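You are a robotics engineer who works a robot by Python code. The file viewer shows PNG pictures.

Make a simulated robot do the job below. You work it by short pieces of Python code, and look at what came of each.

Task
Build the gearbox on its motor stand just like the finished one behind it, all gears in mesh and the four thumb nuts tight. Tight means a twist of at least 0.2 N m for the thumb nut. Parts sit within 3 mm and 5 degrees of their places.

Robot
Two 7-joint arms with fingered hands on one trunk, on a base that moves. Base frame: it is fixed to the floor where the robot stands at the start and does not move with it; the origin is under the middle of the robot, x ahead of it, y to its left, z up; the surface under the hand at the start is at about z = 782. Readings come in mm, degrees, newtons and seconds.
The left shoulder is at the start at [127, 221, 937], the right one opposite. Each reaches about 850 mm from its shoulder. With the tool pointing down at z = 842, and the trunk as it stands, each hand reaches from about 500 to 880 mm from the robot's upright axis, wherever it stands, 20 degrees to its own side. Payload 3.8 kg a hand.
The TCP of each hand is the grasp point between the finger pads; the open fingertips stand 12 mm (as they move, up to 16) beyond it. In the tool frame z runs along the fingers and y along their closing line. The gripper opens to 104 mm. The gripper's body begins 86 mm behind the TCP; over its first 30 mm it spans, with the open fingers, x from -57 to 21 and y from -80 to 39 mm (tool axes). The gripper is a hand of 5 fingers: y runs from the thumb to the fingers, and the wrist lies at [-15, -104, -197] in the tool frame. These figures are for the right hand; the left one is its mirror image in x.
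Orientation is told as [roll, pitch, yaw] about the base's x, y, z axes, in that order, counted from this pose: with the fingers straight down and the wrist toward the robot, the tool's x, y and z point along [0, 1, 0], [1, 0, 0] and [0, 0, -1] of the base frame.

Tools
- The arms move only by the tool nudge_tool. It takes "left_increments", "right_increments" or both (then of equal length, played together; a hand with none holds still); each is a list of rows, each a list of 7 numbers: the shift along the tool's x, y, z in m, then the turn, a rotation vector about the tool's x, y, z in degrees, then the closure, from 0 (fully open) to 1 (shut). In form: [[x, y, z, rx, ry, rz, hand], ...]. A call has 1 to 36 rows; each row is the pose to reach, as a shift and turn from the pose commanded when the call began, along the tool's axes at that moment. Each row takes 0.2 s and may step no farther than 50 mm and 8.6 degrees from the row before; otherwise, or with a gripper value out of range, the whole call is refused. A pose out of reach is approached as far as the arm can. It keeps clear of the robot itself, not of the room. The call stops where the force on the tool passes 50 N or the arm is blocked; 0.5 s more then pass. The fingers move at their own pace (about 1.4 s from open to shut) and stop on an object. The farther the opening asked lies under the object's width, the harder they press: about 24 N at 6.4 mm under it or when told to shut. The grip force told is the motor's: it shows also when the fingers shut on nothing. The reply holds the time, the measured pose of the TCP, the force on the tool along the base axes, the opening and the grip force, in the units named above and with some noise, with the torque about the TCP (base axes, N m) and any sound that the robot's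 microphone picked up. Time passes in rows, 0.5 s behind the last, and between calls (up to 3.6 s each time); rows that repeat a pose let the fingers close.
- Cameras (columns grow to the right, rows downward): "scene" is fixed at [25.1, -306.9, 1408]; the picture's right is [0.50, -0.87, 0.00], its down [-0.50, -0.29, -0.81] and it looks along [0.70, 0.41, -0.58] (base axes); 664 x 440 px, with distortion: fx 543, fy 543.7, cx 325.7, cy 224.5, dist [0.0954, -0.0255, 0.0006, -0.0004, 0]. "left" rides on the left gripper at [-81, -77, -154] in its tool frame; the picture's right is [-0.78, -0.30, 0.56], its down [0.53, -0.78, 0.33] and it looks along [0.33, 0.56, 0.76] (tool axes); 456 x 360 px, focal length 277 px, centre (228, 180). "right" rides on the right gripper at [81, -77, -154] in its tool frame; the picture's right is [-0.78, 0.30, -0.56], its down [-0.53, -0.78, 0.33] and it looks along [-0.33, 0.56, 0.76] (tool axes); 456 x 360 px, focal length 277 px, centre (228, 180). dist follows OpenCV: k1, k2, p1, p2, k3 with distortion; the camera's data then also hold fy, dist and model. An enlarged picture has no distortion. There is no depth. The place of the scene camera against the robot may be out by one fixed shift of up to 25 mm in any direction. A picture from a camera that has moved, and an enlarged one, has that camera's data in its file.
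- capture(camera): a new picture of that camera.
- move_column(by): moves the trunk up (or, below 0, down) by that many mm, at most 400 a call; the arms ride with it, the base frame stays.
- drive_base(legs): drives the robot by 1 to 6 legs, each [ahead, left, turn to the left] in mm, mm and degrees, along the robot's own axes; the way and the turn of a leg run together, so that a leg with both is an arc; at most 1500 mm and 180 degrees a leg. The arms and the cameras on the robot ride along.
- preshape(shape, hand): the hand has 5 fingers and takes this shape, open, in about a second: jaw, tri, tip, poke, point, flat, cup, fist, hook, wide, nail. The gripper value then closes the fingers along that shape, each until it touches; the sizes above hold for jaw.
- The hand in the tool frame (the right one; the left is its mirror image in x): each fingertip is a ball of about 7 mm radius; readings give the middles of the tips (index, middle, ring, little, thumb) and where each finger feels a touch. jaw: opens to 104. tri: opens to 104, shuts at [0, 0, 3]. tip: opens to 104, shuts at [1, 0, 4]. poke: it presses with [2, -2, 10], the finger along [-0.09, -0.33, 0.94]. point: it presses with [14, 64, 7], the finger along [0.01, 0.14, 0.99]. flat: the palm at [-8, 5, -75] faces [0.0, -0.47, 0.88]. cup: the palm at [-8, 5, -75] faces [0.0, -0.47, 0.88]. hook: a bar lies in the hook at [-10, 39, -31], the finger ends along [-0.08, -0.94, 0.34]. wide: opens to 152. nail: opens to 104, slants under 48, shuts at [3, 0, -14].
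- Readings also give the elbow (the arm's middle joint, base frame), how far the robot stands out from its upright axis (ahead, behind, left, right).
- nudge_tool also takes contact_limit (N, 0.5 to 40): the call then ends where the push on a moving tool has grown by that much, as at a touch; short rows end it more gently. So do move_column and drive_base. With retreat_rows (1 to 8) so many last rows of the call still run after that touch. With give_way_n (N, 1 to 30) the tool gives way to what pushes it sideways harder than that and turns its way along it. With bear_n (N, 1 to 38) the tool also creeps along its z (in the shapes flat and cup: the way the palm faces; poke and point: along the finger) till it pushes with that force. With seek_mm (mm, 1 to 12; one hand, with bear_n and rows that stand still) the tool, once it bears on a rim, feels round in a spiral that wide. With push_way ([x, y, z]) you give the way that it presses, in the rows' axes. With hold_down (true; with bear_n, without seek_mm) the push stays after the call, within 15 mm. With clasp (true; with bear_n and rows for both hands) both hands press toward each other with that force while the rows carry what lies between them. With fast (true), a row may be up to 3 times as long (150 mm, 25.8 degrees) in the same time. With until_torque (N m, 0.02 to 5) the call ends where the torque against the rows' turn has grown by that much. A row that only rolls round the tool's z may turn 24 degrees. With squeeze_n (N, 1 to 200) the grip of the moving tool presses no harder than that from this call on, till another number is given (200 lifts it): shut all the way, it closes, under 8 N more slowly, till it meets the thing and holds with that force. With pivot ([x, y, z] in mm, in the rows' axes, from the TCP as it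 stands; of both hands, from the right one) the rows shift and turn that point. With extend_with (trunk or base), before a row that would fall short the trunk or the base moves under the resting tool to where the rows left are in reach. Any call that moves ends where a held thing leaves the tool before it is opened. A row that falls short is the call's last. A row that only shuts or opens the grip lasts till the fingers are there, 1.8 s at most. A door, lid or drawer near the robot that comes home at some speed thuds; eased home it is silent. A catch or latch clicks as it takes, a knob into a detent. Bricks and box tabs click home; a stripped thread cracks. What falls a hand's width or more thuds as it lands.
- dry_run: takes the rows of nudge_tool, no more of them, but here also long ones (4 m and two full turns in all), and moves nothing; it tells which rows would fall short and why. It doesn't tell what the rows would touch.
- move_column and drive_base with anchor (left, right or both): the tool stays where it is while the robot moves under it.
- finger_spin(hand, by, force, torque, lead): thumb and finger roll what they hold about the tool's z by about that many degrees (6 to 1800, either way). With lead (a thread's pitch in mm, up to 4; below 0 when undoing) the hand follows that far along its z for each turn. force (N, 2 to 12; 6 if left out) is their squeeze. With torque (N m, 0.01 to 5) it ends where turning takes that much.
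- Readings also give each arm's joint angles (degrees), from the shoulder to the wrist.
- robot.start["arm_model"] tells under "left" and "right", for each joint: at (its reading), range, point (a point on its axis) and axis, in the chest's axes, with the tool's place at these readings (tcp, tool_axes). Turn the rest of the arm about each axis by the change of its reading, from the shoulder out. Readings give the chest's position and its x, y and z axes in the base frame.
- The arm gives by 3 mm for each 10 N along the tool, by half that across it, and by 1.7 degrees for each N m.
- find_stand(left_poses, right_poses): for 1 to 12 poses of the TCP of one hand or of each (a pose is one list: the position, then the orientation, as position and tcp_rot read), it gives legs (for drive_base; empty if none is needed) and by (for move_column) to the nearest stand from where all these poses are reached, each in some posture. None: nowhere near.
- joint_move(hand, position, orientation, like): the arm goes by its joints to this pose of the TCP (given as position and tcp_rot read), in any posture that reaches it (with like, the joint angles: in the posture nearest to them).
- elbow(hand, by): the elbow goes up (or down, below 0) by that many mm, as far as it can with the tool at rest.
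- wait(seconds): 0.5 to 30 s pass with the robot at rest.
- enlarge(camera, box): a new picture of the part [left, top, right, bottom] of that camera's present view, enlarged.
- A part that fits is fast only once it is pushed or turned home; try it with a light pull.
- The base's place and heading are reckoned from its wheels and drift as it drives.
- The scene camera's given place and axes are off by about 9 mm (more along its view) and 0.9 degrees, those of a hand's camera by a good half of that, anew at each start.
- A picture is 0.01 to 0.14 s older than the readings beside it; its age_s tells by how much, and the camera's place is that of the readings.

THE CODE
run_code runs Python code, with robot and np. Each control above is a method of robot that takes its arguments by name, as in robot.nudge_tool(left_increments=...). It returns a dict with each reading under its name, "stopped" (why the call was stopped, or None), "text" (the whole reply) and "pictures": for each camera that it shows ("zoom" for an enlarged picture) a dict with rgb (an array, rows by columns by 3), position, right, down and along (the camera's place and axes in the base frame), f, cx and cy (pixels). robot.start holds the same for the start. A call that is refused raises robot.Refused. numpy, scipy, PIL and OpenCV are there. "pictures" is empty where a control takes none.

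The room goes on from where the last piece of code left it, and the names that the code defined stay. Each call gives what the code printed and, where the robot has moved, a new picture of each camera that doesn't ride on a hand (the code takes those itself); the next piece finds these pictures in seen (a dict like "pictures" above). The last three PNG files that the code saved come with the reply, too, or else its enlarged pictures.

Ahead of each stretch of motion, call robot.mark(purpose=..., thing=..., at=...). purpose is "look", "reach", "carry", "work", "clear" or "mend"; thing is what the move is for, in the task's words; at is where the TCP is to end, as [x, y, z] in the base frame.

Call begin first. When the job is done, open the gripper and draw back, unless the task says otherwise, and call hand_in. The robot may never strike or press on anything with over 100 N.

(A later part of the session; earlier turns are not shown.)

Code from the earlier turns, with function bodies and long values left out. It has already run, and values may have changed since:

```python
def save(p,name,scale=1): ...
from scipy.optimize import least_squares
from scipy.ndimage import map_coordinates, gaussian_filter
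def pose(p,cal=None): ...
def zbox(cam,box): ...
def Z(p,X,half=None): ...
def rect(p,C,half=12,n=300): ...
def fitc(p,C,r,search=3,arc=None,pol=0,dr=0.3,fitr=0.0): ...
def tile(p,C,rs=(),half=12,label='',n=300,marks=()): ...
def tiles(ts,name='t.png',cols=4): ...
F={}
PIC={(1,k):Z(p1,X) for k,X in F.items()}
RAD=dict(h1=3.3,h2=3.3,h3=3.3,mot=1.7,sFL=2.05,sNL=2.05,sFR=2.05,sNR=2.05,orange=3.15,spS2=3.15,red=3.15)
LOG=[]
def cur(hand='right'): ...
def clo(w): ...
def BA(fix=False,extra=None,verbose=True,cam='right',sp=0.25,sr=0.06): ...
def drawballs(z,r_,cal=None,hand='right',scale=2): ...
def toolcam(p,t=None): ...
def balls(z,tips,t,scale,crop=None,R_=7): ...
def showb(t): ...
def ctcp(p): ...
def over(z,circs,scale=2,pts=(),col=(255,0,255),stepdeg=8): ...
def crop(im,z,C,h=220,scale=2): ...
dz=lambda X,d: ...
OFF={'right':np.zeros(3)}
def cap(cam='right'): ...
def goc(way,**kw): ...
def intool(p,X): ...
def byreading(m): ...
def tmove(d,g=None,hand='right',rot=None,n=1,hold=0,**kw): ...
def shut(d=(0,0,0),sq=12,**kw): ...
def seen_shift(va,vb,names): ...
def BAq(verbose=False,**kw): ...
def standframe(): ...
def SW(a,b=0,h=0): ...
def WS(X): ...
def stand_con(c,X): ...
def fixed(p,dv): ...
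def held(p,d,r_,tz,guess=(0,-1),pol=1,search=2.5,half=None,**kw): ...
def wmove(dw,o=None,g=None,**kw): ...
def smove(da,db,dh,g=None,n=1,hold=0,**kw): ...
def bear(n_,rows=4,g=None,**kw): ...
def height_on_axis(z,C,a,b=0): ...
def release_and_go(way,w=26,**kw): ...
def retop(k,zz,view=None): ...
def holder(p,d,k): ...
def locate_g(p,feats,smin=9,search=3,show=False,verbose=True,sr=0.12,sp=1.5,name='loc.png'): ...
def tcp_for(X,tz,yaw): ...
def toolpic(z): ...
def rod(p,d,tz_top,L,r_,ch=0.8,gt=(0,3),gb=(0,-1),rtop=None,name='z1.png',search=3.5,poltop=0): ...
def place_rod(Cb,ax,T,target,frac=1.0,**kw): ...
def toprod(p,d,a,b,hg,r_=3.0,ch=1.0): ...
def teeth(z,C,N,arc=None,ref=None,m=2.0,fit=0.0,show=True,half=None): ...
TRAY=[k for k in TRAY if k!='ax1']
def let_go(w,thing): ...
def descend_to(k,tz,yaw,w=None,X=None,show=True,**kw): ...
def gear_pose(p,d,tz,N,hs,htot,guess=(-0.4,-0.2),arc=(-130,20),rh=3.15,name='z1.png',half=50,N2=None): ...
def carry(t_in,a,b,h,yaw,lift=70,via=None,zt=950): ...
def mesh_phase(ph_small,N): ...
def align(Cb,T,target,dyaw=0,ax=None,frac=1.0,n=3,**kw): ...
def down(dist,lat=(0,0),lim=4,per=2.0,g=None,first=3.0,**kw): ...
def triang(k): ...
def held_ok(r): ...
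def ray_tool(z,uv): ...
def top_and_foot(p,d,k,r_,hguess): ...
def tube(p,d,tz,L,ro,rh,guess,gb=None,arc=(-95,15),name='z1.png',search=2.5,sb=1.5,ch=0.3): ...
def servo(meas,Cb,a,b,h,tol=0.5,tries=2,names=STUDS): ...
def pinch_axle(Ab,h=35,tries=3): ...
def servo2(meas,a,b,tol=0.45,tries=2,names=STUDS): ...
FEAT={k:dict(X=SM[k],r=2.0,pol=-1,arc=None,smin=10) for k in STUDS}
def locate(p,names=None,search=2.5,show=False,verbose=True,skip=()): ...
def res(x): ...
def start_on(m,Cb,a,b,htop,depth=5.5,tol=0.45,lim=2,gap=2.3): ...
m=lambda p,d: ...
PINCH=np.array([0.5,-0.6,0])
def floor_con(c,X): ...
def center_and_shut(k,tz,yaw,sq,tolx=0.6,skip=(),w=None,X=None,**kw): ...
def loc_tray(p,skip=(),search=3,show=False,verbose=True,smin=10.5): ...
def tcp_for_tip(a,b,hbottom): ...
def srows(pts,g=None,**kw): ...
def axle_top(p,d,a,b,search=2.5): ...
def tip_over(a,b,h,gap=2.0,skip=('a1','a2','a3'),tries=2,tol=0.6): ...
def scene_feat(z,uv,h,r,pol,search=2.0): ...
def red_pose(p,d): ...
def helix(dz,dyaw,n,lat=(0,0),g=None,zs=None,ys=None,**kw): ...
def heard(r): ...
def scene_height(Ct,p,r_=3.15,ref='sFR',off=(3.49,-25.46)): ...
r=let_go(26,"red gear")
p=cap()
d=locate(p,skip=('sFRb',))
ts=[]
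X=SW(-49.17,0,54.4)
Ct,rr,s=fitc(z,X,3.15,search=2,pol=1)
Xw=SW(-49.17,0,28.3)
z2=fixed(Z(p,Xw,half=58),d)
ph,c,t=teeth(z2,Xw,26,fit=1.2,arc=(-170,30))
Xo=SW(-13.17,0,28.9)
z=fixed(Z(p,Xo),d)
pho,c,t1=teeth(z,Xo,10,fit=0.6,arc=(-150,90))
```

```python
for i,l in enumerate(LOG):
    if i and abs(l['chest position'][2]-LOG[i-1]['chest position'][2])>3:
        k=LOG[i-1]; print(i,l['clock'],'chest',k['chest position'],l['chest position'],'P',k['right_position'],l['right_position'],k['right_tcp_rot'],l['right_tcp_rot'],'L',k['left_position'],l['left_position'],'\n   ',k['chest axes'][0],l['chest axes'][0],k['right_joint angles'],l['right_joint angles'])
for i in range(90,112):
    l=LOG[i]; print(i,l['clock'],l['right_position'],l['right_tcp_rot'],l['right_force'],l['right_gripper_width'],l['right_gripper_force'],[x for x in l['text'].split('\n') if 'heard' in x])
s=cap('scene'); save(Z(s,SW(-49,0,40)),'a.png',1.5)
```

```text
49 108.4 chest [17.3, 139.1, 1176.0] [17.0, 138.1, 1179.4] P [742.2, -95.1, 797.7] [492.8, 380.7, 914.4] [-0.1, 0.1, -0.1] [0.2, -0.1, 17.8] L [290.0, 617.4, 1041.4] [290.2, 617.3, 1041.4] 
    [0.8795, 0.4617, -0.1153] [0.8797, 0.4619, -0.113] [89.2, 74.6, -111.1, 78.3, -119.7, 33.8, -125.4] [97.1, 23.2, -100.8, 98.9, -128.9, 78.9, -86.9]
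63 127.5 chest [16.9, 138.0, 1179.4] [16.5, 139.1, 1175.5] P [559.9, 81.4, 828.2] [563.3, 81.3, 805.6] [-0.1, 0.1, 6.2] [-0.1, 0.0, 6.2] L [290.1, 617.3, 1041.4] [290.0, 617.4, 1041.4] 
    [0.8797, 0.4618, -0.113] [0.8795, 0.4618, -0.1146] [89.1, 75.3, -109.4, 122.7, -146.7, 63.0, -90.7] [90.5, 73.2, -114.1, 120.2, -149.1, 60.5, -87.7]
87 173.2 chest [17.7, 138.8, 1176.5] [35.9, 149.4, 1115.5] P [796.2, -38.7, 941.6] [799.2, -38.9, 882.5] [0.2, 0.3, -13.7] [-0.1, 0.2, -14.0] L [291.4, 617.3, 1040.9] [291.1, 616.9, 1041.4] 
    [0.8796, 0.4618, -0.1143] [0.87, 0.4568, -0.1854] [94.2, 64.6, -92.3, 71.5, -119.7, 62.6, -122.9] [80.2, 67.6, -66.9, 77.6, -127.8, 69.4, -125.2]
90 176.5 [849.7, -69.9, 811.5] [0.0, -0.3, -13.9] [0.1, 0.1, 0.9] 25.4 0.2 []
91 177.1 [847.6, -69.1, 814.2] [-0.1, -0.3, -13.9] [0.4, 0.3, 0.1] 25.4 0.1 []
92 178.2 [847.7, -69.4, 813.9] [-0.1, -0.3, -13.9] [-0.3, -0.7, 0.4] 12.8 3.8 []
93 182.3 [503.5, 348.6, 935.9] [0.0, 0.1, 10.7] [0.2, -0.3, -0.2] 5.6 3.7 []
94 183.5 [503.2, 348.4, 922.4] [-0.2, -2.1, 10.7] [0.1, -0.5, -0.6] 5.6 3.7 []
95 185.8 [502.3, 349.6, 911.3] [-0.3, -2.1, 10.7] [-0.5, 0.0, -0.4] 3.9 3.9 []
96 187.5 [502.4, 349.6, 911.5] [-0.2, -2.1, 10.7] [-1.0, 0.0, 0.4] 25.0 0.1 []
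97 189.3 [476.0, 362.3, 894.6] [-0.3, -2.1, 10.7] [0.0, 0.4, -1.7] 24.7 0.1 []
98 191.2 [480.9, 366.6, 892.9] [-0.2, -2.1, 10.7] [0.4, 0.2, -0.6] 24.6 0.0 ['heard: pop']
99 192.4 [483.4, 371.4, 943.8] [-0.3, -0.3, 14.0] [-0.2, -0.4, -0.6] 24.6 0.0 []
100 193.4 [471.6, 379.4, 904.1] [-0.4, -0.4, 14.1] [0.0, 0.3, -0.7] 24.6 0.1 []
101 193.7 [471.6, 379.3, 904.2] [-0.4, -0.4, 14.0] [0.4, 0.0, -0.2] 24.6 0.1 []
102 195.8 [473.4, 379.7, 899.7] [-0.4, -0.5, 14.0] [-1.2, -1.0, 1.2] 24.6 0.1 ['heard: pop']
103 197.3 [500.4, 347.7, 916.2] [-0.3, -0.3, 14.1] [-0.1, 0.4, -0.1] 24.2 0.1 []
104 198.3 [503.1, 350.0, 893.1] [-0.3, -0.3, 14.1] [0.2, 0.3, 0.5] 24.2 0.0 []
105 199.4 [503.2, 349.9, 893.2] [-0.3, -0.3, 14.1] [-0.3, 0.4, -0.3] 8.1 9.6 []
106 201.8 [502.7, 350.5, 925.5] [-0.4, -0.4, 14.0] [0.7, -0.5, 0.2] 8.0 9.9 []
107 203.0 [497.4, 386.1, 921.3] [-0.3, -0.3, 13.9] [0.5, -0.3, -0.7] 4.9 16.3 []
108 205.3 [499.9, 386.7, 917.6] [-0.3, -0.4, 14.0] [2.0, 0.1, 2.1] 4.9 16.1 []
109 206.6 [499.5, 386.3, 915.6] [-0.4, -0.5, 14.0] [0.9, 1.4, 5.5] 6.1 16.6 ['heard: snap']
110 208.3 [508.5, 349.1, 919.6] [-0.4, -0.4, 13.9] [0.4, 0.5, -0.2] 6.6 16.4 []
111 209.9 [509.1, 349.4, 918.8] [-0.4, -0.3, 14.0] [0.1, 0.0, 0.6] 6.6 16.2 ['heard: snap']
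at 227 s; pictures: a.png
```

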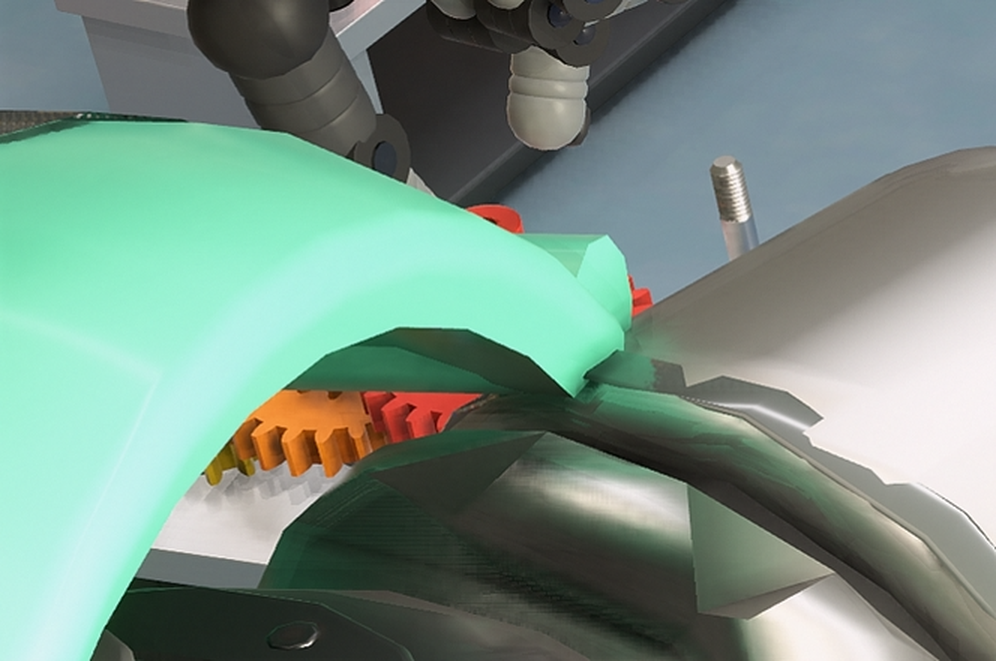

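```python
q=fixed(p,d); Xh=SW(-48.4,0.15,54.0); t=intool(q,Xh); print('hub top in tool',t)
want=np.array([0.3,-0.9,-5.0])
robot.mark(purpose="mend",thing="red gear, to get at axle 3",at=(cur()[0]+cur()[1]@(t-want)).tolist())
r=tmove(t-want,n=3); 
p=cap(); d=locate(p,skip=('sFRb',)); 
X=SW(-49.17,0,54.0); z=fixed(Z(p,X),d); C,rr,s=fitc(z,X,3.15,search=2,pol=1); print('hub top',WS(C),s,'in tool',intool(fixed(p,d),C))
save(zbox('right',[120,150,300,310]),'a.png',2)
```

```text
hub top in tool [ 1.45 -1.54 14.9 ]
t 227.6 P [503.4, 348.7, 894.7] rot [-0.3, -0.2, 8.8] F [-0.6, 0.4, 0.2] M [-0.01, 0.0, 0.02] w 27.2 g 0.1 stop None ["right joints allow a turn about the tool's z of: [290.0, -70.0]"] {"right joints allow a turn about the tool's z of": [290.0, -70.0]}
locate [ 0.05  0.1  -0.02  0.47  0.55 -0.35] {'sFL': 0.03, 'sFLb': 0.13, 'sNRb': 0.04}
hub top [-48.35   0.24  54.  ] 13.826508 in tool [ 0.28 -1.09 -4.83]
at 228 s; pictures: scene, a.png
```

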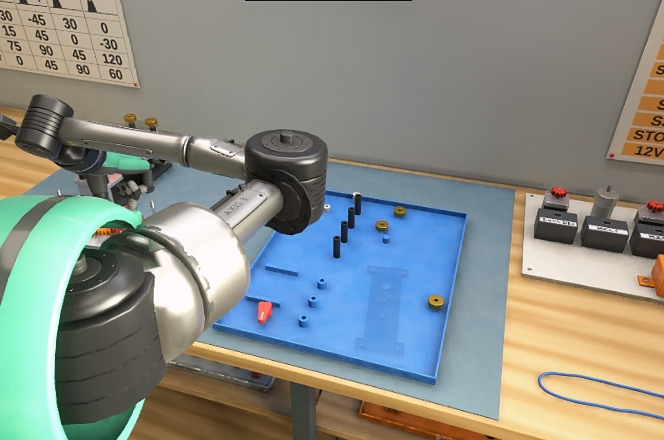

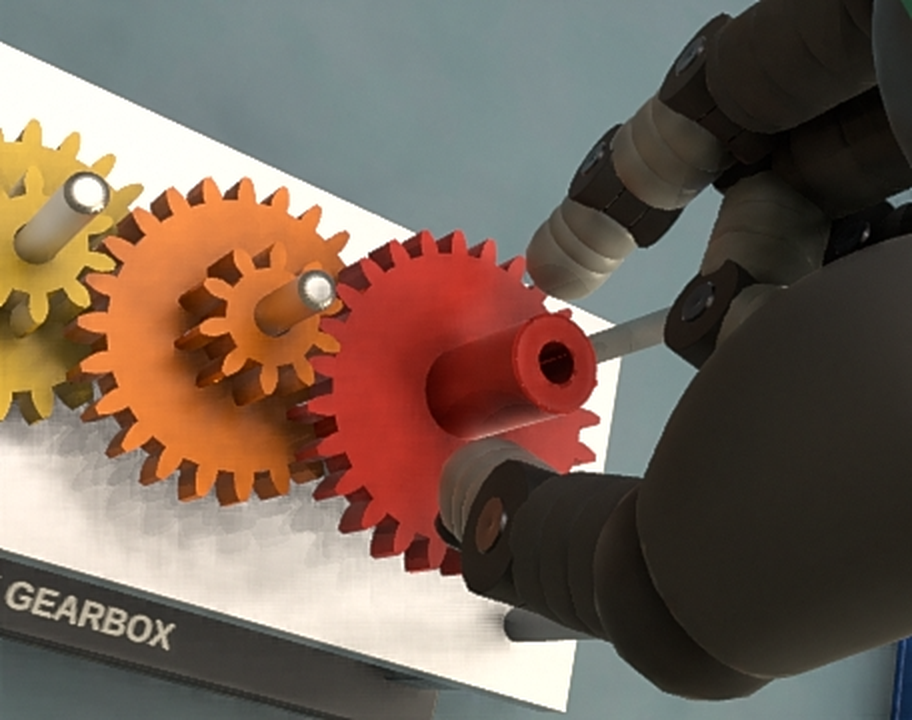

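```python
r=shut(sq=6); TZ=-4.85
if held_ok(r):
    r=srows([(0,0,2),(-0.2,0,7),(-0.5,0,15),(-0.7,0,23),(-0.7,0,28),(-0.7,1.3,29.8),(-1.0,5.6,29.3)]); heard(r)
p=cap(); d=locate(p,skip=('sFRb',))
Ct,Cb,ax,T,ph=red_pose(p,d); k=scene_height(Ct,p)
axle_top(p,d,-13.17,0)
save(zbox('right',[120,150,300,310]),'a.png',2)
```

```text
t 229.1 P [503.4, 348.7, 894.6] rot [-0.5, -0.3, 8.8] F [0.4, -0.4, 0.0] M [0.01, 0.02, -0.01] w 10.3 g 6.1 stop None ["right joints allow a turn about the tool's z of: [290.0, -70.0]"] {'right_mean force': [-0.01, -0.03, 0.2], 'right_touch': [[0.3, 7.5, 3.4], None, None, None, [-0.4, -6.8, 2.7]], "right joints allow a turn about the tool's z of": [290.0, -70.0]}
t 230.9 P [508.4, 349.6, 923.0] rot [-0.5, -0.2, 8.8] F [-0.1, 0.1, 0.3] M [0.01, 0.01, 0.03] w 8.2 g 6.1 stop None ["right joints allow a turn about the tool's z of: [280.0, -70.0]"] {'right_touch': [[0.7, 6.6, 4.2], None, None, None, [-0.1, -6.5, 2.2]], "right joints allow a turn about the tool's z of": [280.0, -70.0]}
[]
locate [ 0.04  0.03 -0.04  1.27 -0.    0.71] {'sFL': 0.01, 'sFR': 0.03, 'sNR': 0.02, 'sFLb': 0.05, 'sNRb': 0.07}
tool top [ 0.39  0.22 -4.85] wheel [ 0.59 -0.97 21.25] phase 6.63 | stand top [-50.01   7.01  84.02] bottom [-49.8    5.54  49.65] lean [-0.36  2.46] yaw 9.28
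[  3.39 -25.45] [  3.98 -25.96] 7.9 10.4 mm down 0.05 resid px [ 0.42 -0.63]
axle top [-13.08   0.03  44.4 ] cap [-12.76   0.02  45.4 ] 9.0
at 231 s; pictures: scene, z1.png, t.png, a.png
```

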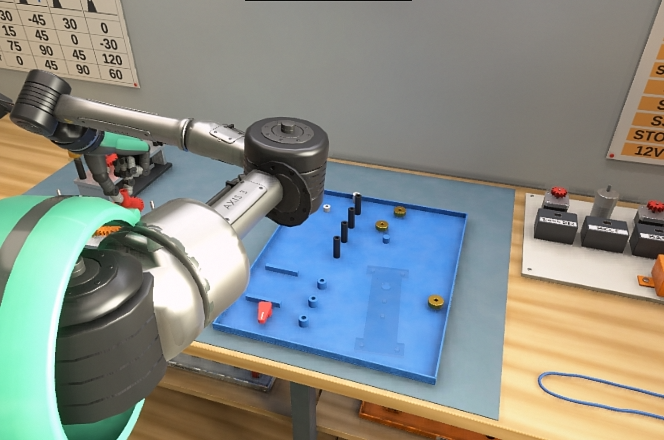

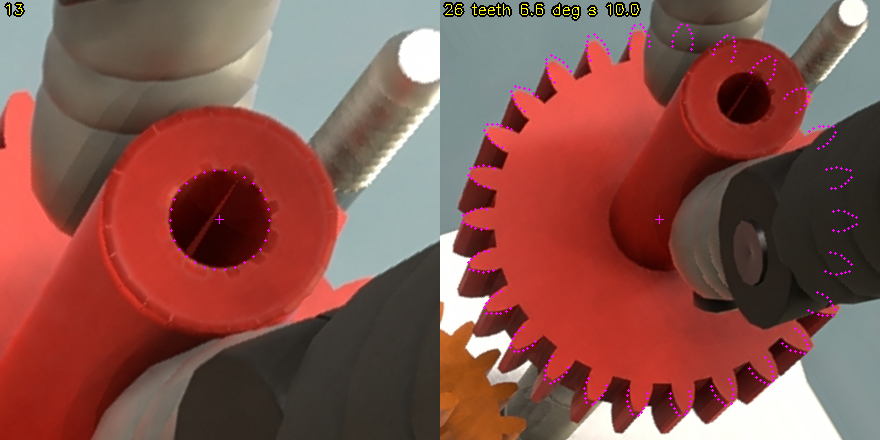

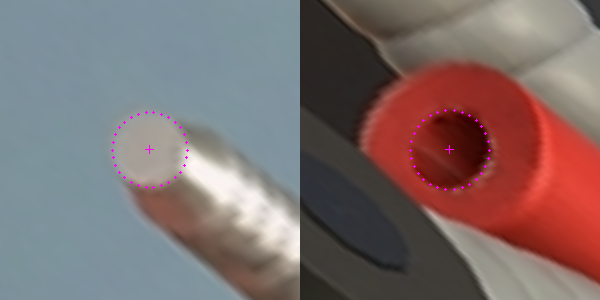

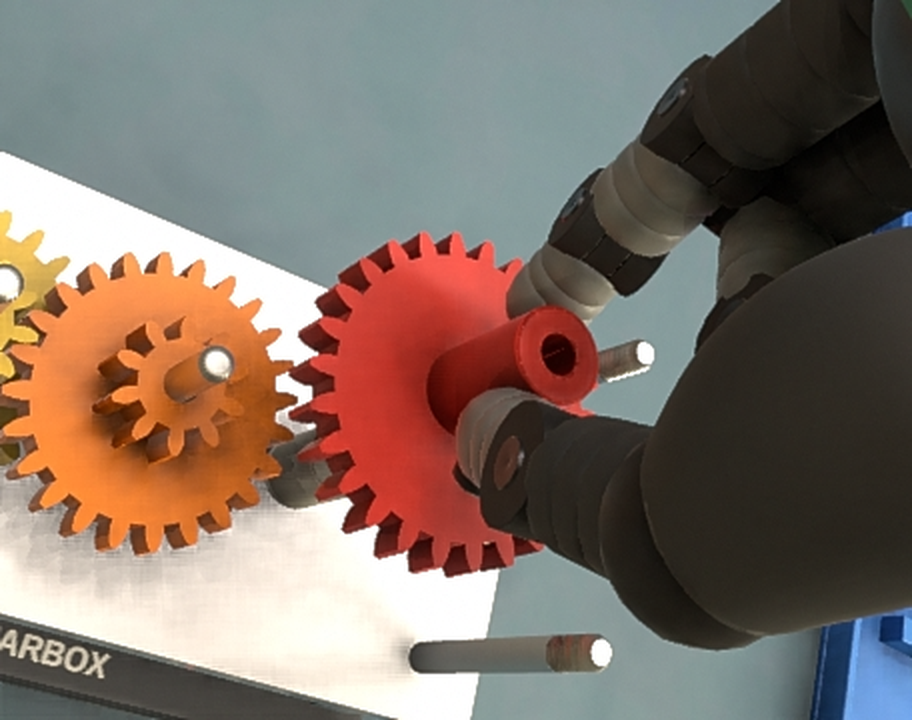

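```python
r=down(9,(0,0.8),lim=3.2,per=1.0,first=9); heard(r)
p=cap(); d=locate(p,skip=('sFRb',))
Ct,Cb,ax,T,ph=red_pose(p,d)
if 'snap' not in r['text'] and WS(Cb)[2]>43.5:
    r=bear(5.5,rows=5); heard(r)
    p=cap(); d=locate(p,skip=('sFRb',))
    Ct,Cb,ax,T,ph=red_pose(p,d)
```

```text
t 233.5 P [508.9, 350.9, 918.0] rot [-0.4, -0.2, 8.8] F [0.4, 0.0, 2.1] M [-0.03, 0.03, 0.01] w 8.2 g 5.8 stop stopped in row 10 (right hand): the force on the tool changed by as much as was asked; the commanded pose now lies on the row's line, as far along as the tool got ["right joints allow a turn about the tool's z of: [280.0, -70.0]", 'heard: snap', "stopped in row 10 (right hand): the force on the tool changed by as much as was asked; the commanded pose now lies on the row's line, as far along as the tool got"] {'right_touch': [[0.8, 6.1, 4.0], None, None, None, [0.1, -6.9, 3.7]], "right joints allow a turn about the tool's z of": [280.0, -70.0]}
['heard: snap', 'stopped in row 10 (right hand): the force on the tool changed by as much as was asked; the']
locate [ 0.03  0.02 -0.01  0.79  1.51 -0.41] {'sFL': 0.01, 'sFR': 0.05, 'sNR': 0.03, 'sFLb': 0.02, 'sNRb': 0.07}
tool top [ 0.15  0.94 -4.84] wheel [ 0.35 -0.25 21.25] phase 7.79 | stand top [-49.32   8.69  78.4 ] bottom [-49.1    7.22  44.03] lean [-0.35  2.46] yaw 9.31
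at 233 s; pictures: scene, z1.png
```

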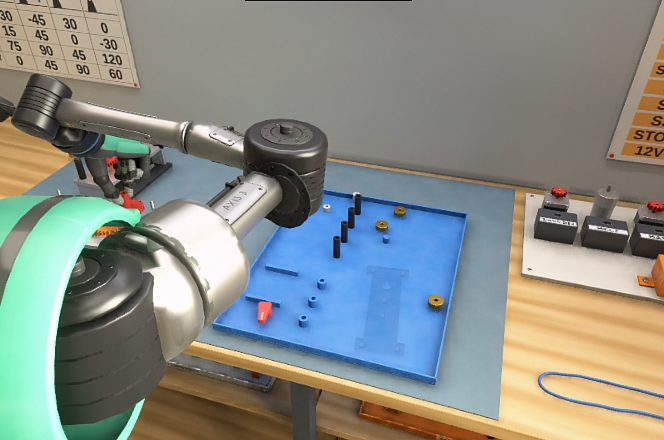

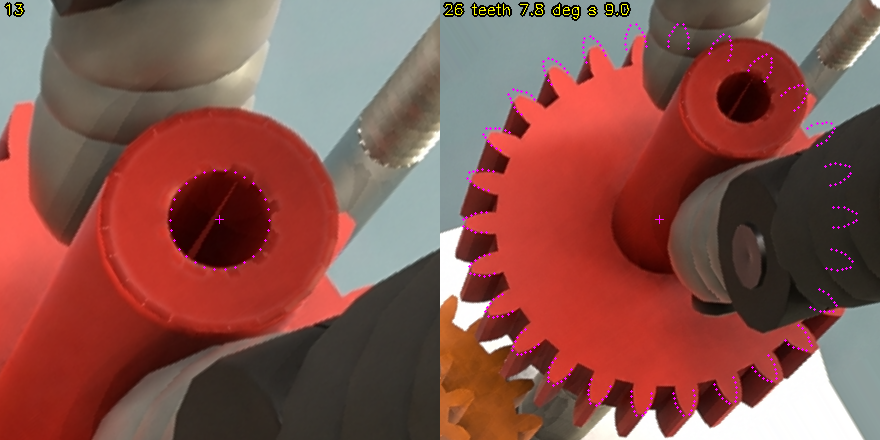

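```python
robot.mark(purpose="carry",thing="red gear",at=(cur()[0]+SW(0,-7,-14)-SW(0,0,0)).tolist())
r=srows([(0,0,2.5),(0,-1.5,5),(0,-5.5,5.2)],squeeze_n=1.5); heard(r)
TZ=-5.0
p=cap(); d=locate(p,skip=('sFRb',))
Ct,Cb,ax,T,ph=red_pose(p,d); k=scene_height(Ct,p)
Xo=SW(-13.17,0,28.9); z=fixed(Z(p,Xo),d); pho,c,t1=teeth(z,Xo,10,fit=0.4); print(pho,WS(c),'need',mesh_phase(pho,26))
```

```text
t 234.5 P [506.0, 350.8, 923.6] rot [-0.4, -0.2, 8.8] F [-0.4, -0.7, -0.5] M [-0.03, 0.0, 0.01] w 9.6 g 2.2 stop None ["right joints allow a turn about the tool's z of: [280.0, -70.0]"] {'right_touch': [[0.8, 6.4, 4.4], None, None, None, [1.6, -6.2, 2.7]], "right joints allow a turn about the tool's z of": [280.0, -70.0]}
[]
locate [ 0.01  0.12  0.09  1.21 -0.79  0.02] {'sFL': 0.02, 'sFR': 0.03, 'sNR': 0.01, 'sFLb': 0.1, 'sNRb': 0.07}
tool top [ 0.63 -0.42 -5.  ] wheel [ 0.73 -1.02 21.1 ] phase 4.90 | stand top [-48.55   1.95  82.69] bottom [-48.55   1.25  48.3 ] lean [0.   1.18] yaw 9.35
[  3.7  -25.44] [  4.39 -25.7 ] 8.0 11.2 mm down 0.09 resid px [ 0.33 -0.5 ]
30.0 [-13.3   -0.25  28.9 ] need 5.769230769230759
at 234 s; pictures: scene, z1.png, t.png
```

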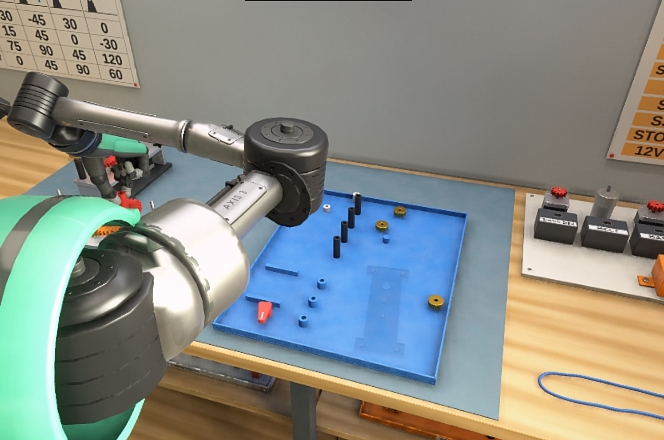

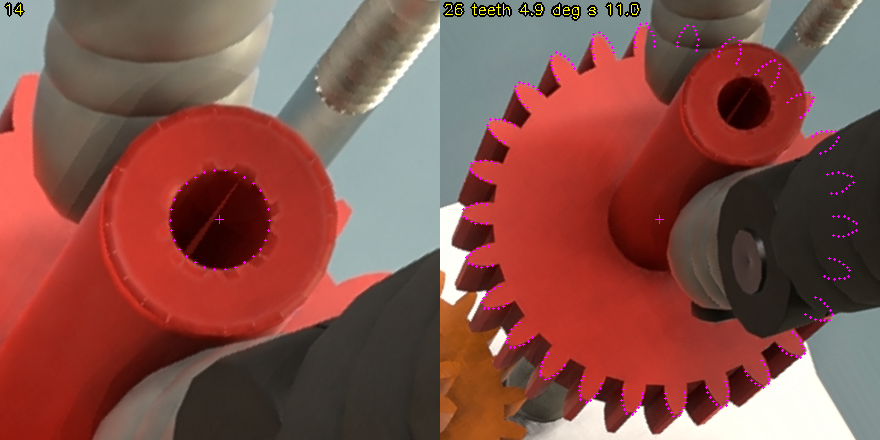

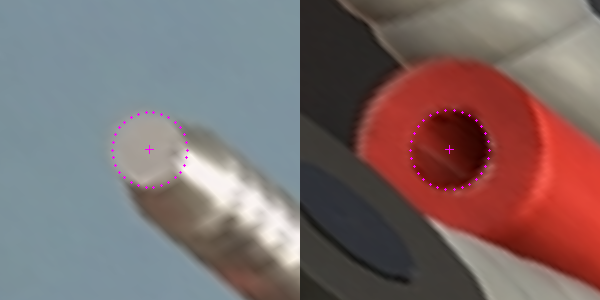

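```python
TZ=-4.9
def pinch_pt(Ct,ax): return WS(Ct-ax*(3.5-TZ))
r=helix(1.5,0,1,lat=(-0.8,-1.4)); heard(r)
p=cap(); d=locate(p,skip=('sFRb',))
Ct,Cb,ax,T,ph=red_pose(p,d); print('pinch',pinch_pt(Ct,ax))
```

```text
t 235.2 P [503.1, 349.0, 921.6] rot [-0.4, -0.2, 8.8] F [0.1, -0.6, -0.1] M [0.01, 0.04, 0.01] w 10.8 g 1.2 stop None ["right joints allow a turn about the tool's z of: [280.0, -70.0]"] {'right_touch': [[-0.2, 5.7, 4.6], None, None, None, [1.4, -6.5, 2.4]], "right joints allow a turn about the tool's z of": [280.0, -70.0]}
[]
locate [-0.    0.03  0.05  0.61  0.68 -0.29] {'sFL': 0.02, 'sFR': 0.06, 'sNR': 0.04, 'sFLb': 0.09, 'sNRb': 0.08}
tool top [ 0.41 -0.16 -4.9 ] wheel [ 0.74 -0.91 21.2 ] phase 5.19 | stand top [-50.32   0.76  82.1 ] bottom [-49.98  -0.16  47.71] lean [-0.56  1.54] yaw 9.35
pinch [-50.24   0.54  73.7 ]
at 235 s; pictures: scene, z1.png
```

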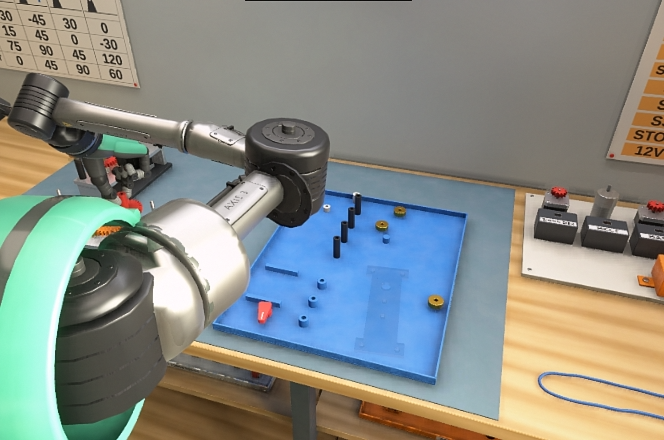

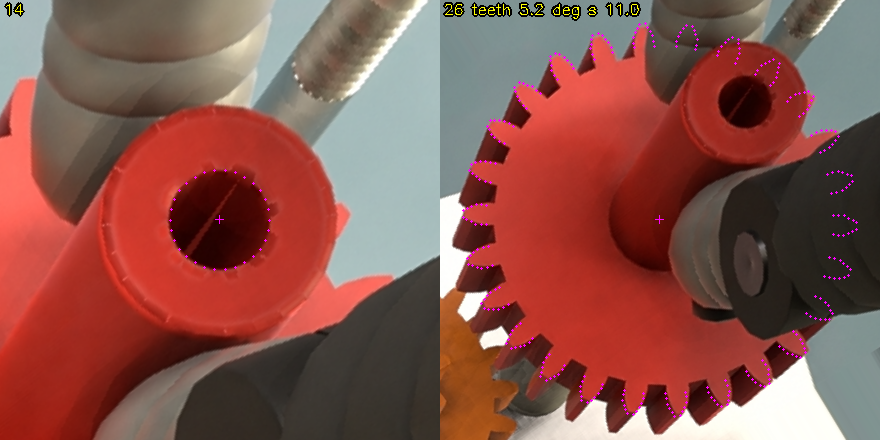

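```python
r=helix(1.2,0,1,lat=(0.25,-0.25)); heard(r)
p=cap(); d=locate(p,skip=('sFRb',))
Ct,Cb,ax,T,ph=red_pose(p,d); print('pinch',pinch_pt(Ct,ax))
e=np.array([-49.17,0,0])-WS(Cb)
if np.linalg.norm(e[:2])<0.65:
    r=helix(WS(Cb)[2]-38.5,0,7,contact_limit=1.5); heard(r)
    p=cap(); d=locate(p,skip=('sFRb',))
    Ct,Cb,ax,T,ph=red_pose(p,d); print('pinch',pinch_pt(Ct,ax))
```

```text
t 235.7 P [502.6, 349.0, 920.8] rot [-0.4, -0.3, 8.8] F [0.1, 0.5, 0.0] M [-0.04, 0.01, -0.01] w 10.8 g 1.7 stop None ["right joints allow a turn about the tool's z of: [280.0, -70.0]"] {'right_touch': [[0.2, 5.4, 3.9], None, None, None, [0.9, -7.0, 3.3]], "right joints allow a turn about the tool's z of": [280.0, -70.0]}
[]
locate [ 0.02 -0.    0.01  0.7   0.54  1.29] {'sFL': 0.02, 'sFR': 0.08, 'sNR': 0.07, 'sFLb': 0.06, 'sNRb': 0.08}
tool top [ 0.41 -0.16 -4.9 ] wheel [ 0.74 -0.91 21.2 ] phase 5.19 | stand top [-49.31   0.06  81.12] bottom [-48.98  -0.86  46.74] lean [-0.55  1.53] yaw 9.37
pinch [-49.23  -0.17  72.73]
at 236 s; pictures: scene, z1.png
```

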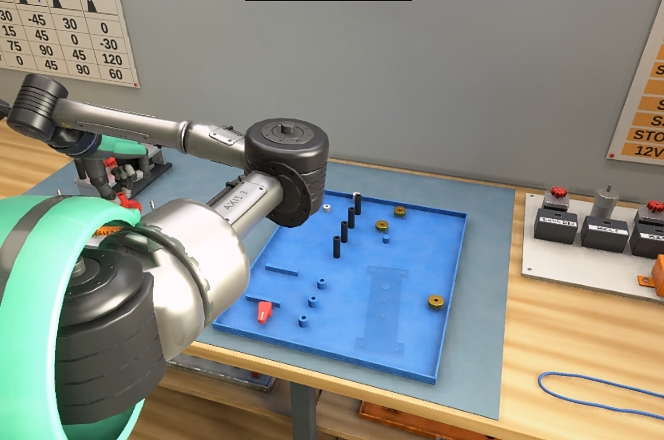

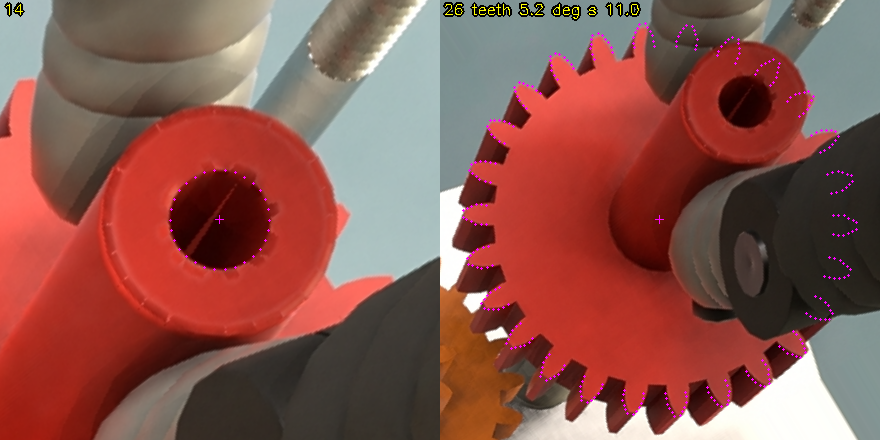

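```python
r=helix(7.5,0,7,contact_limit=1.5); heard(r)
p=cap(); d=locate(p,skip=('sFRb',))
Ct,Cb,ax,T,ph=red_pose(p,d); print('pinch',pinch_pt(Ct,ax))
```

```text
t 237.6 P [502.8, 348.0, 912.6] rot [-0.4, -0.3, 8.8] F [0.2, 0.1, 0.4] M [-0.01, 0.01, 0.02] w 10.9 g 1.6 stop None ["right joints allow a turn about the tool's z of: [280.0, -70.0]"] {'right_touch': [[0.6, 6.3, 4.0], None, None, None, [0.4, -7.4, 2.5]], "right joints allow a turn about the tool's z of": [280.0, -70.0]}
[]
locate [ 0.01  0.05  0.07  0.87 -0.97  0.97] {'sFL': 0.01, 'sFLb': 0.06, 'sNRb': 0.02}
tool top [ 0.18 -0.28 -4.9 ] wheel [ 0.97 -0.15 21.2 ] phase 4.90 | stand top [-50.03  -0.06  72.94] bottom [-49.27   0.24  38.55] lean [-1.27 -0.5 ] yaw 9.33
pinch [-49.84   0.01  64.54]
at 238 s; pictures: scene, z1.png
```

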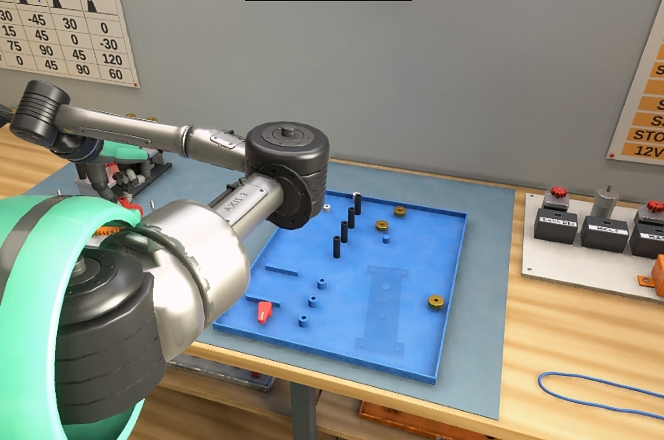

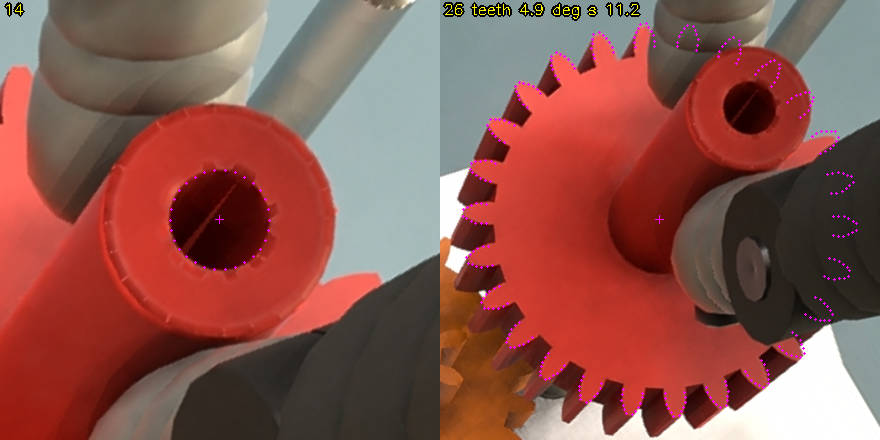

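```python
r=helix(7.8,0,7,lat=(0.2,0),contact_limit=1.5); heard(r)
p=cap(); d=locate(p,skip=('sFRb',))
Ct,Cb,ax,T,ph=red_pose(p,d); print('pinch',pinch_pt(Ct,ax))
save(zbox('right',[150,205,200,245]),'a.png',2)
```

```text
t 239.2 P [502.5, 348.2, 903.9] rot [-0.4, -0.3, 8.8] F [-0.2, 0.8, -0.6] M [0.01, 0.02, 0.03] w 10.9 g 1.2 stop None ["right joints allow a turn about the tool's z of: [280.0, -70.0]"] {'right_touch': [[0.7, 7.2, 3.7], None, None, None, [1.2, -6.7, 3.3]], "right joints allow a turn about the tool's z of": [280.0, -70.0]}
[]
locate [-0.02  0.04  0.08  0.97  0.05 -0.07] {'sFL': 0.01, 'sFLb': 0.06, 'sNRb': 0.04}
tool top [ 0.34 -0.22 -4.9 ] wheel [ 0.8  -0.55 21.2 ] phase 4.90 | stand top [-49.47   0.47  64.98] bottom [-49.08   0.1   30.59] lean [-0.66  0.61] yaw 9.33
pinch [-49.38   0.38  56.59]
at 239 s; pictures: scene, z1.png, a.png
```

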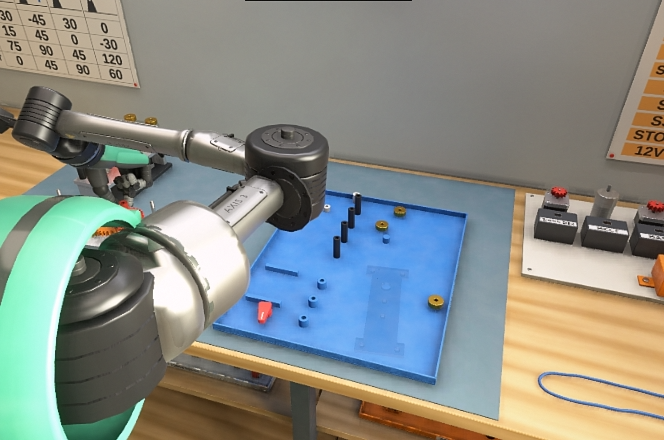

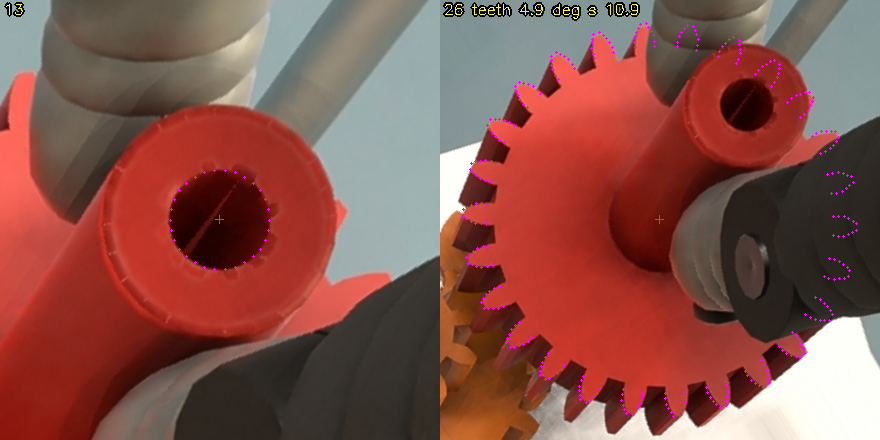

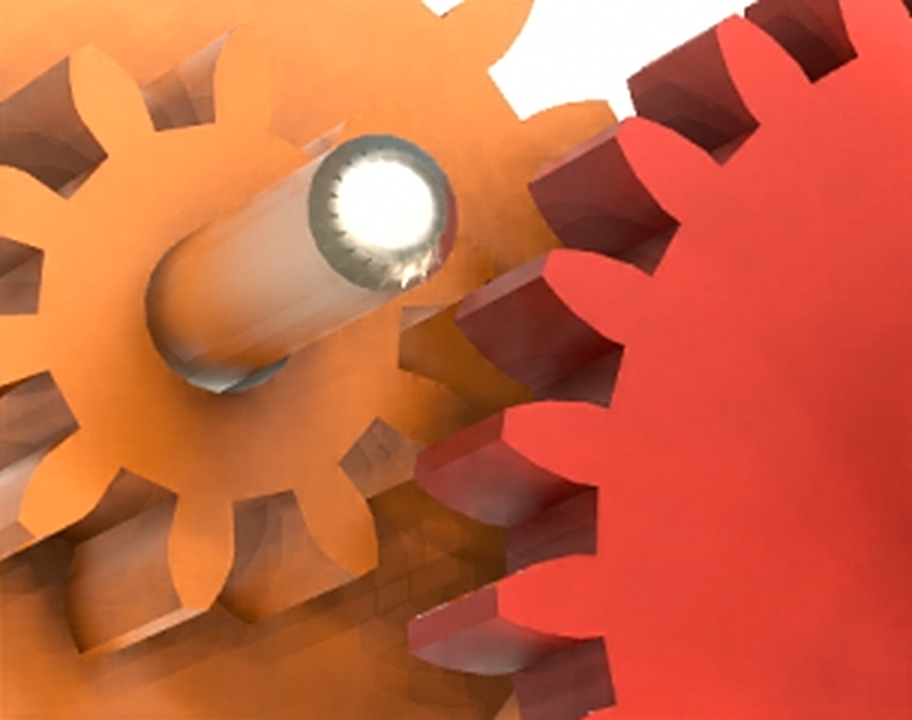

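```python
def teeth_fine(z,C,N,ph0,arc=None,m=2.0,w0=0.0):
    """refine centre, phase and thickness of the tooth flanks on a gear's top face"""
    from scipy.optimize import minimize
    rp=N*m/2; C=np.array(C,float); o=pose(z)[1]; a0=np.degrees(np.arctan2(o[1]-C[1],o[0]-C[0])); P=360/N
    n=int((rp+6)*2/0.05); im=gaussian_filter(rect(z,C,rp+6,n),(1.5,1.5,0)); res=(rp+6)*2/n
    def S(X):
        i=(n-1)/2-(X[...,0]-C[0])/res; j=(n-1)/2-(X[...,1]-C[1])/res
        return np.stack([map_coordinates(im[...,k],[i,j],order=1,mode='nearest') for k in range(3)],-1)
    ang=ph0+P*np.arange(N); ok=np.ones(N,bool) if arc is None else ((ang-a0-arc[0])%360<(arc[1]-arc[0])); ang=ang[ok]
    out=[]
    for dr in (-1,-0.5,0,0.5,1.0):
        r_=rp+dr; h0=np.interp(dr,[-2,-1,0,1,1.7],[1.3,1.45,1.35,0.9,0.45]); t=np.arange(-0.6,0.601,0.03)
        for A in ang:
            for sg in (1,-1):
                a=np.radians(A)+sg*(h0+t)/r_; X=C+np.stack([r_*np.cos(a),r_*np.sin(a),0*a],-1); v=S(X)
                g=np.linalg.norm(v[4:]-v[:-4],axis=-1); i=g.argmax()
                if g[i]>12 and 0<i<len(g)-1: out.append((A,dr,sg,sg*(h0+t[i+2]),g[i]))
    o_=np.array(out); A=np.radians(o_[:,0]); drs=sorted(set(o_[:,1]))
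    M=np.c_[-np.sin(A),np.cos(A),(rp+o_[:,1])*np.pi/180,np.stack([(o_[:,1]==x)*o_[:,2] for x in drs],-1)]
    f=least_squares(lambda x:(M@x-o_[:,3])/0.06,np.linalg.lstsq(M,o_[:,3],rcond=None)[0],loss='cauchy'); x=f.x
    print(N,'n',len(o_),'centre',WS(C+[x[0],x[1],0]),'phase %.2f'%(ph0+x[2]),'half widths',dict(zip(drs,np.round(x[3:],2))),'mad %.3f'%np.median(abs(f.fun)*0.06))
    return ph0+x[2],C+[x[0],x[1],0]
Xo=SW(-13.2,-0.2,28.9); z=fixed(Z(p,Xo),d); pf,cf=teeth_fine(z,Xo,10,30.4)
Xw=Ct-ax*26.1; z2=fixed(Z(p,Xw,half=58),d); rf,cr=teeth_fine(z2,Xw,26,ph,arc=(-150,25))
Xo2=SW(-13.2,-0.2,18); z3=fixed(Z(p,Xo2,half=58),d); of,co=teeth_fine(z3,Xo2,24,5.3,arc=(-170,100))
print('need',mesh_phase(pf,26))
```

```text
10 n 74 centre [-13.15  -0.11  28.9 ] phase 30.44 half widths {np.float64(-1.0): np.float64(1.31), np.float64(-0.5): np.float64(1.37), np.float64(0.0): np.float64(1.3), np.float64(0.5): np.float64(1.12), np.float64(1.0): np.float64(0.91)} mad 0.017
26 n 116 centre [-49.27   0.38  38.89] phase 5.37 half widths {np.float64(-1.0): np.float64(1.47), np.float64(-0.5): np.float64(1.38), np.float64(0.0): np.float64(1.25), np.float64(0.5): np.float64(1.06), np.float64(1.0): np.float64(0.87)} mad 0.034
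24 n 172 centre [-13.09  -0.17  18.  ] phase 4.94 half widths {np.float64(-1.0): np.float64(1.51), np.float64(-0.5): np.float64(1.41), np.float64(0.0): np.float64(1.31), np.float64(0.5): np.float64(1.14), np.float64(1.0): np.float64(0.94)} mad 0.028
need 5.599305946641124
at 239 s; pictures: 1602_zoom.png, 1603_zoom.png, 1604_zoom.png
```

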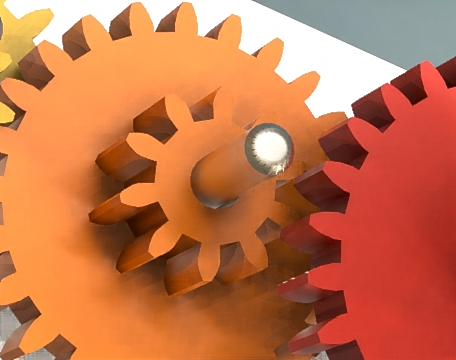

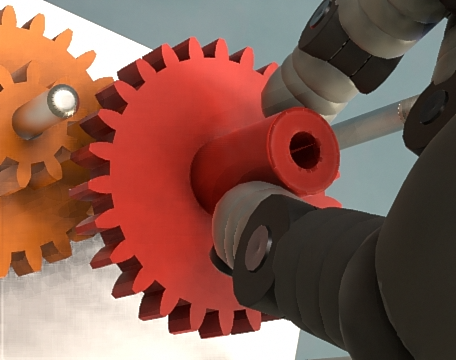

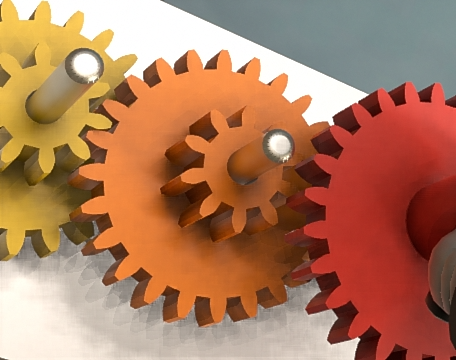

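```python
r=let_go(26,"red gear"); heard(r)
p=cap(); d=locate(p,skip=('sFRb',))
for h in (54.0,63):
    X=SW(-49.17,0,h); z=fixed(Z(p,X),d); C,rr,s=fitc(z,X,3.15,search=2,pol=1); print(h,WS(C),s,height_on_axis(z,C,-49.17))
axle_top(p,d,-13.17,0)
save(zbox('right',[120,150,300,310]),'a.png',2)
```

```text
t 240.6 P [502.4, 348.3, 904.3] rot [-0.3, -0.3, 8.8] F [-0.1, -0.3, 0.6] M [-0.03, 0.01, 0.02] w 23.0 g 0.1 stop None ["right joints allow a turn about the tool's z of: [280.0, -70.0]"] {'right_mean force': [0.12, 0.09, 0.02], "right joints allow a turn about the tool's z of": [280.0, -70.0]}
['right_mean force: [0.12, 0.09, 0.02]']
locate [-0.01  0.04  0.09  0.91  0.02  0.01] {'sFL': 0.01, 'sFLb': 0.09, 'sNRb': 0.03}
54.0 [-49.3   0.2  54. ] 15.397071 [-49.12   0.07  54.31]
63 [-47.97  -0.43  63.  ] 5.153551 [-48.97   0.28  61.34]
axle top [-13.1    0.07  44.4 ] cap [-12.67   0.    45.4 ] 9.1
at 241 s; pictures: scene, a.png
```

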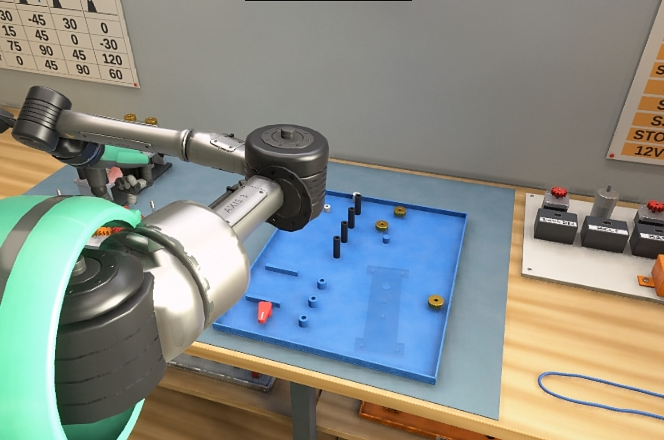

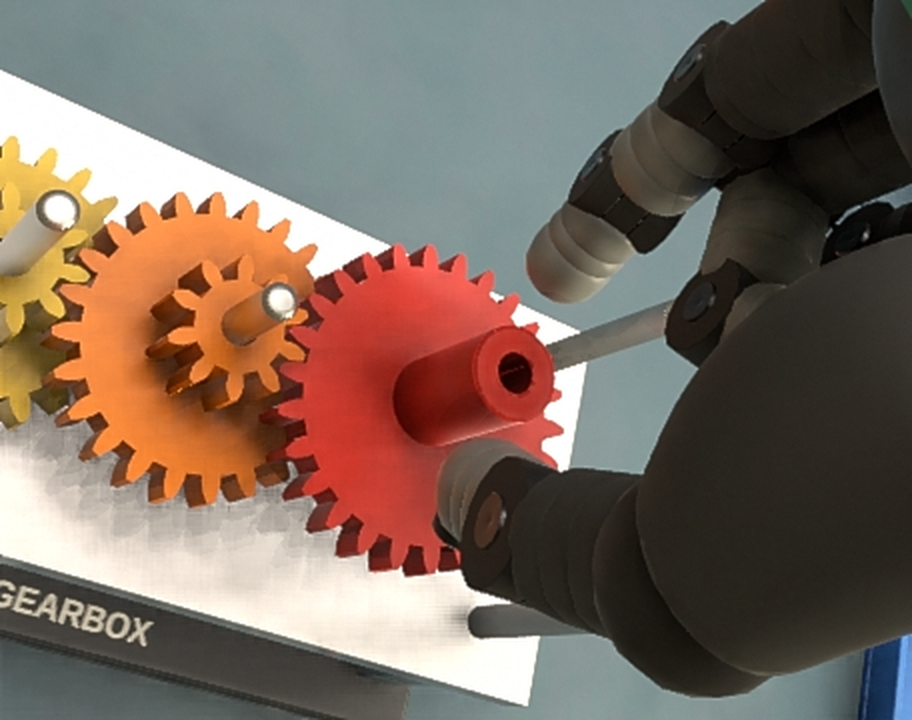

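```python
print(TRAY, {k:F[k] for k in TRAY}, PINCH, {k:RAD.get(k) for k in TRAY})
FEAT['hub']={'X':(-49.12,0.07,54.3),'r':3.15,'pol':1,'arc':None,'smin':12}
def reach(k,tz,yaw,w,up=32,thing=None,over_=50,X=None,zt=None,**kw):
    X=F[k] if X is None else X; Tn=tcp_for(X,tz,yaw); P0=cur()[0]-OFF['right']
    robot.mark(purpose="reach",thing=thing or k,at=(Tn+OFF['right']).tolist())
    zt=zt or P0[2]+up; mid=P0+(Tn-P0)*0.3; mid[2]=zt
    return goc([([P0[0],P0[1],zt],None),(mid,None),(Tn+[0,0,over_],yaw,clo(w)),(Tn,yaw,clo(w))],blend=22,**kw)
def fix_and_shut(k,tz,sq,tolx=1.0,toly=2.0,tolz=1.5,skip=(),X=None):
    X=F[k] if X is None else X
    for i in range(3):
        p=cap(); d=loc_tray(p,skip=skip); t=intool(fixed(p,d),X); e=t-PINCH-[0,0,tz]; print(k,'in tool',t)
        if abs(e[0])<tolx and abs(e[1])<toly and abs(e[2])<tolz: break
        if i==2 or np.linalg.norm(e)>6: return None,p,d,t
        tmove(e*np.maximum(0.4,1-0.5/np.maximum(abs(e),1e-3)))
    r=shut(sq=sq); return r,p,d,t
YAW=9.0
r=reach('sl4',-2,YAW,26,thing="black sleeve"); heard(r)
p=cap(); d=loc_tray(p,show=True); t=intool(fixed(p,d),F['sl4']); print(t,OFF)
save(p,'a.png',2)
```

```text
['nutA', 'nutB', 'nutC', 'nutD', 'spS1', 'spT1', 'sl1', 'sl2', 'sl3', 'sl4'] {'nutA': array([832.9 , 189.17, 799.36]), 'nutB': array([865.89,   8.15, 799.33]), 'nutC': array([804.57,  18.38, 799.35]), 'nutD': array([ 656.94, -144.53,  799.58]), 'spS1': array([809.26, 143.39, 796.26]), 'spT1': array([865.86, 105.55, 806.22]), 'sl1': array([830.29,  83.66, 828.38]), 'sl2': array([783.34,  73.67, 828.35]), 'sl3': array([736.27,  63.61, 828.45]), 'sl4': array([689.28,  53.56, 828.4 ])} [ 0.5 -0.6  0. ] {'nutA': 3.3, 'nutB': 3.3, 'nutC': 3.3, 'nutD': 3.3, 'spS1': 3.15, 'spT1': 3.15, 'sl1': 3.3, 'sl2': 3.3, 'sl3': 3.3, 'sl4':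 3.3}
t 243.6 P [687.5, 49.6, 824.0] rot [0.2, -0.1, 8.9] F [-0.3, 0.7, -0.3] M [0.0, 0.06, 0.0] w 23.0 g 0.1 stop None ["right joints allow a turn about the tool's z of: [160.0, -30.0]"] {"right joints allow a turn about the tool's z of": [160.0, -30.0]}
[]
locate [ 0.02 -0.01 -0.01  0.56 -0.88 -0.31] {'nutA': 0.04, 'spS1': 0.04, 'spT1': 0.07, 'sl1': 0.04, 'sl2': 0.13, 'sl3': 0.14}
[-0.02  0.95 -4.59] {'right': array([-0.82, -3.83,  0.19])}
at 244 s; pictures: scene, loc.png, a.png
```

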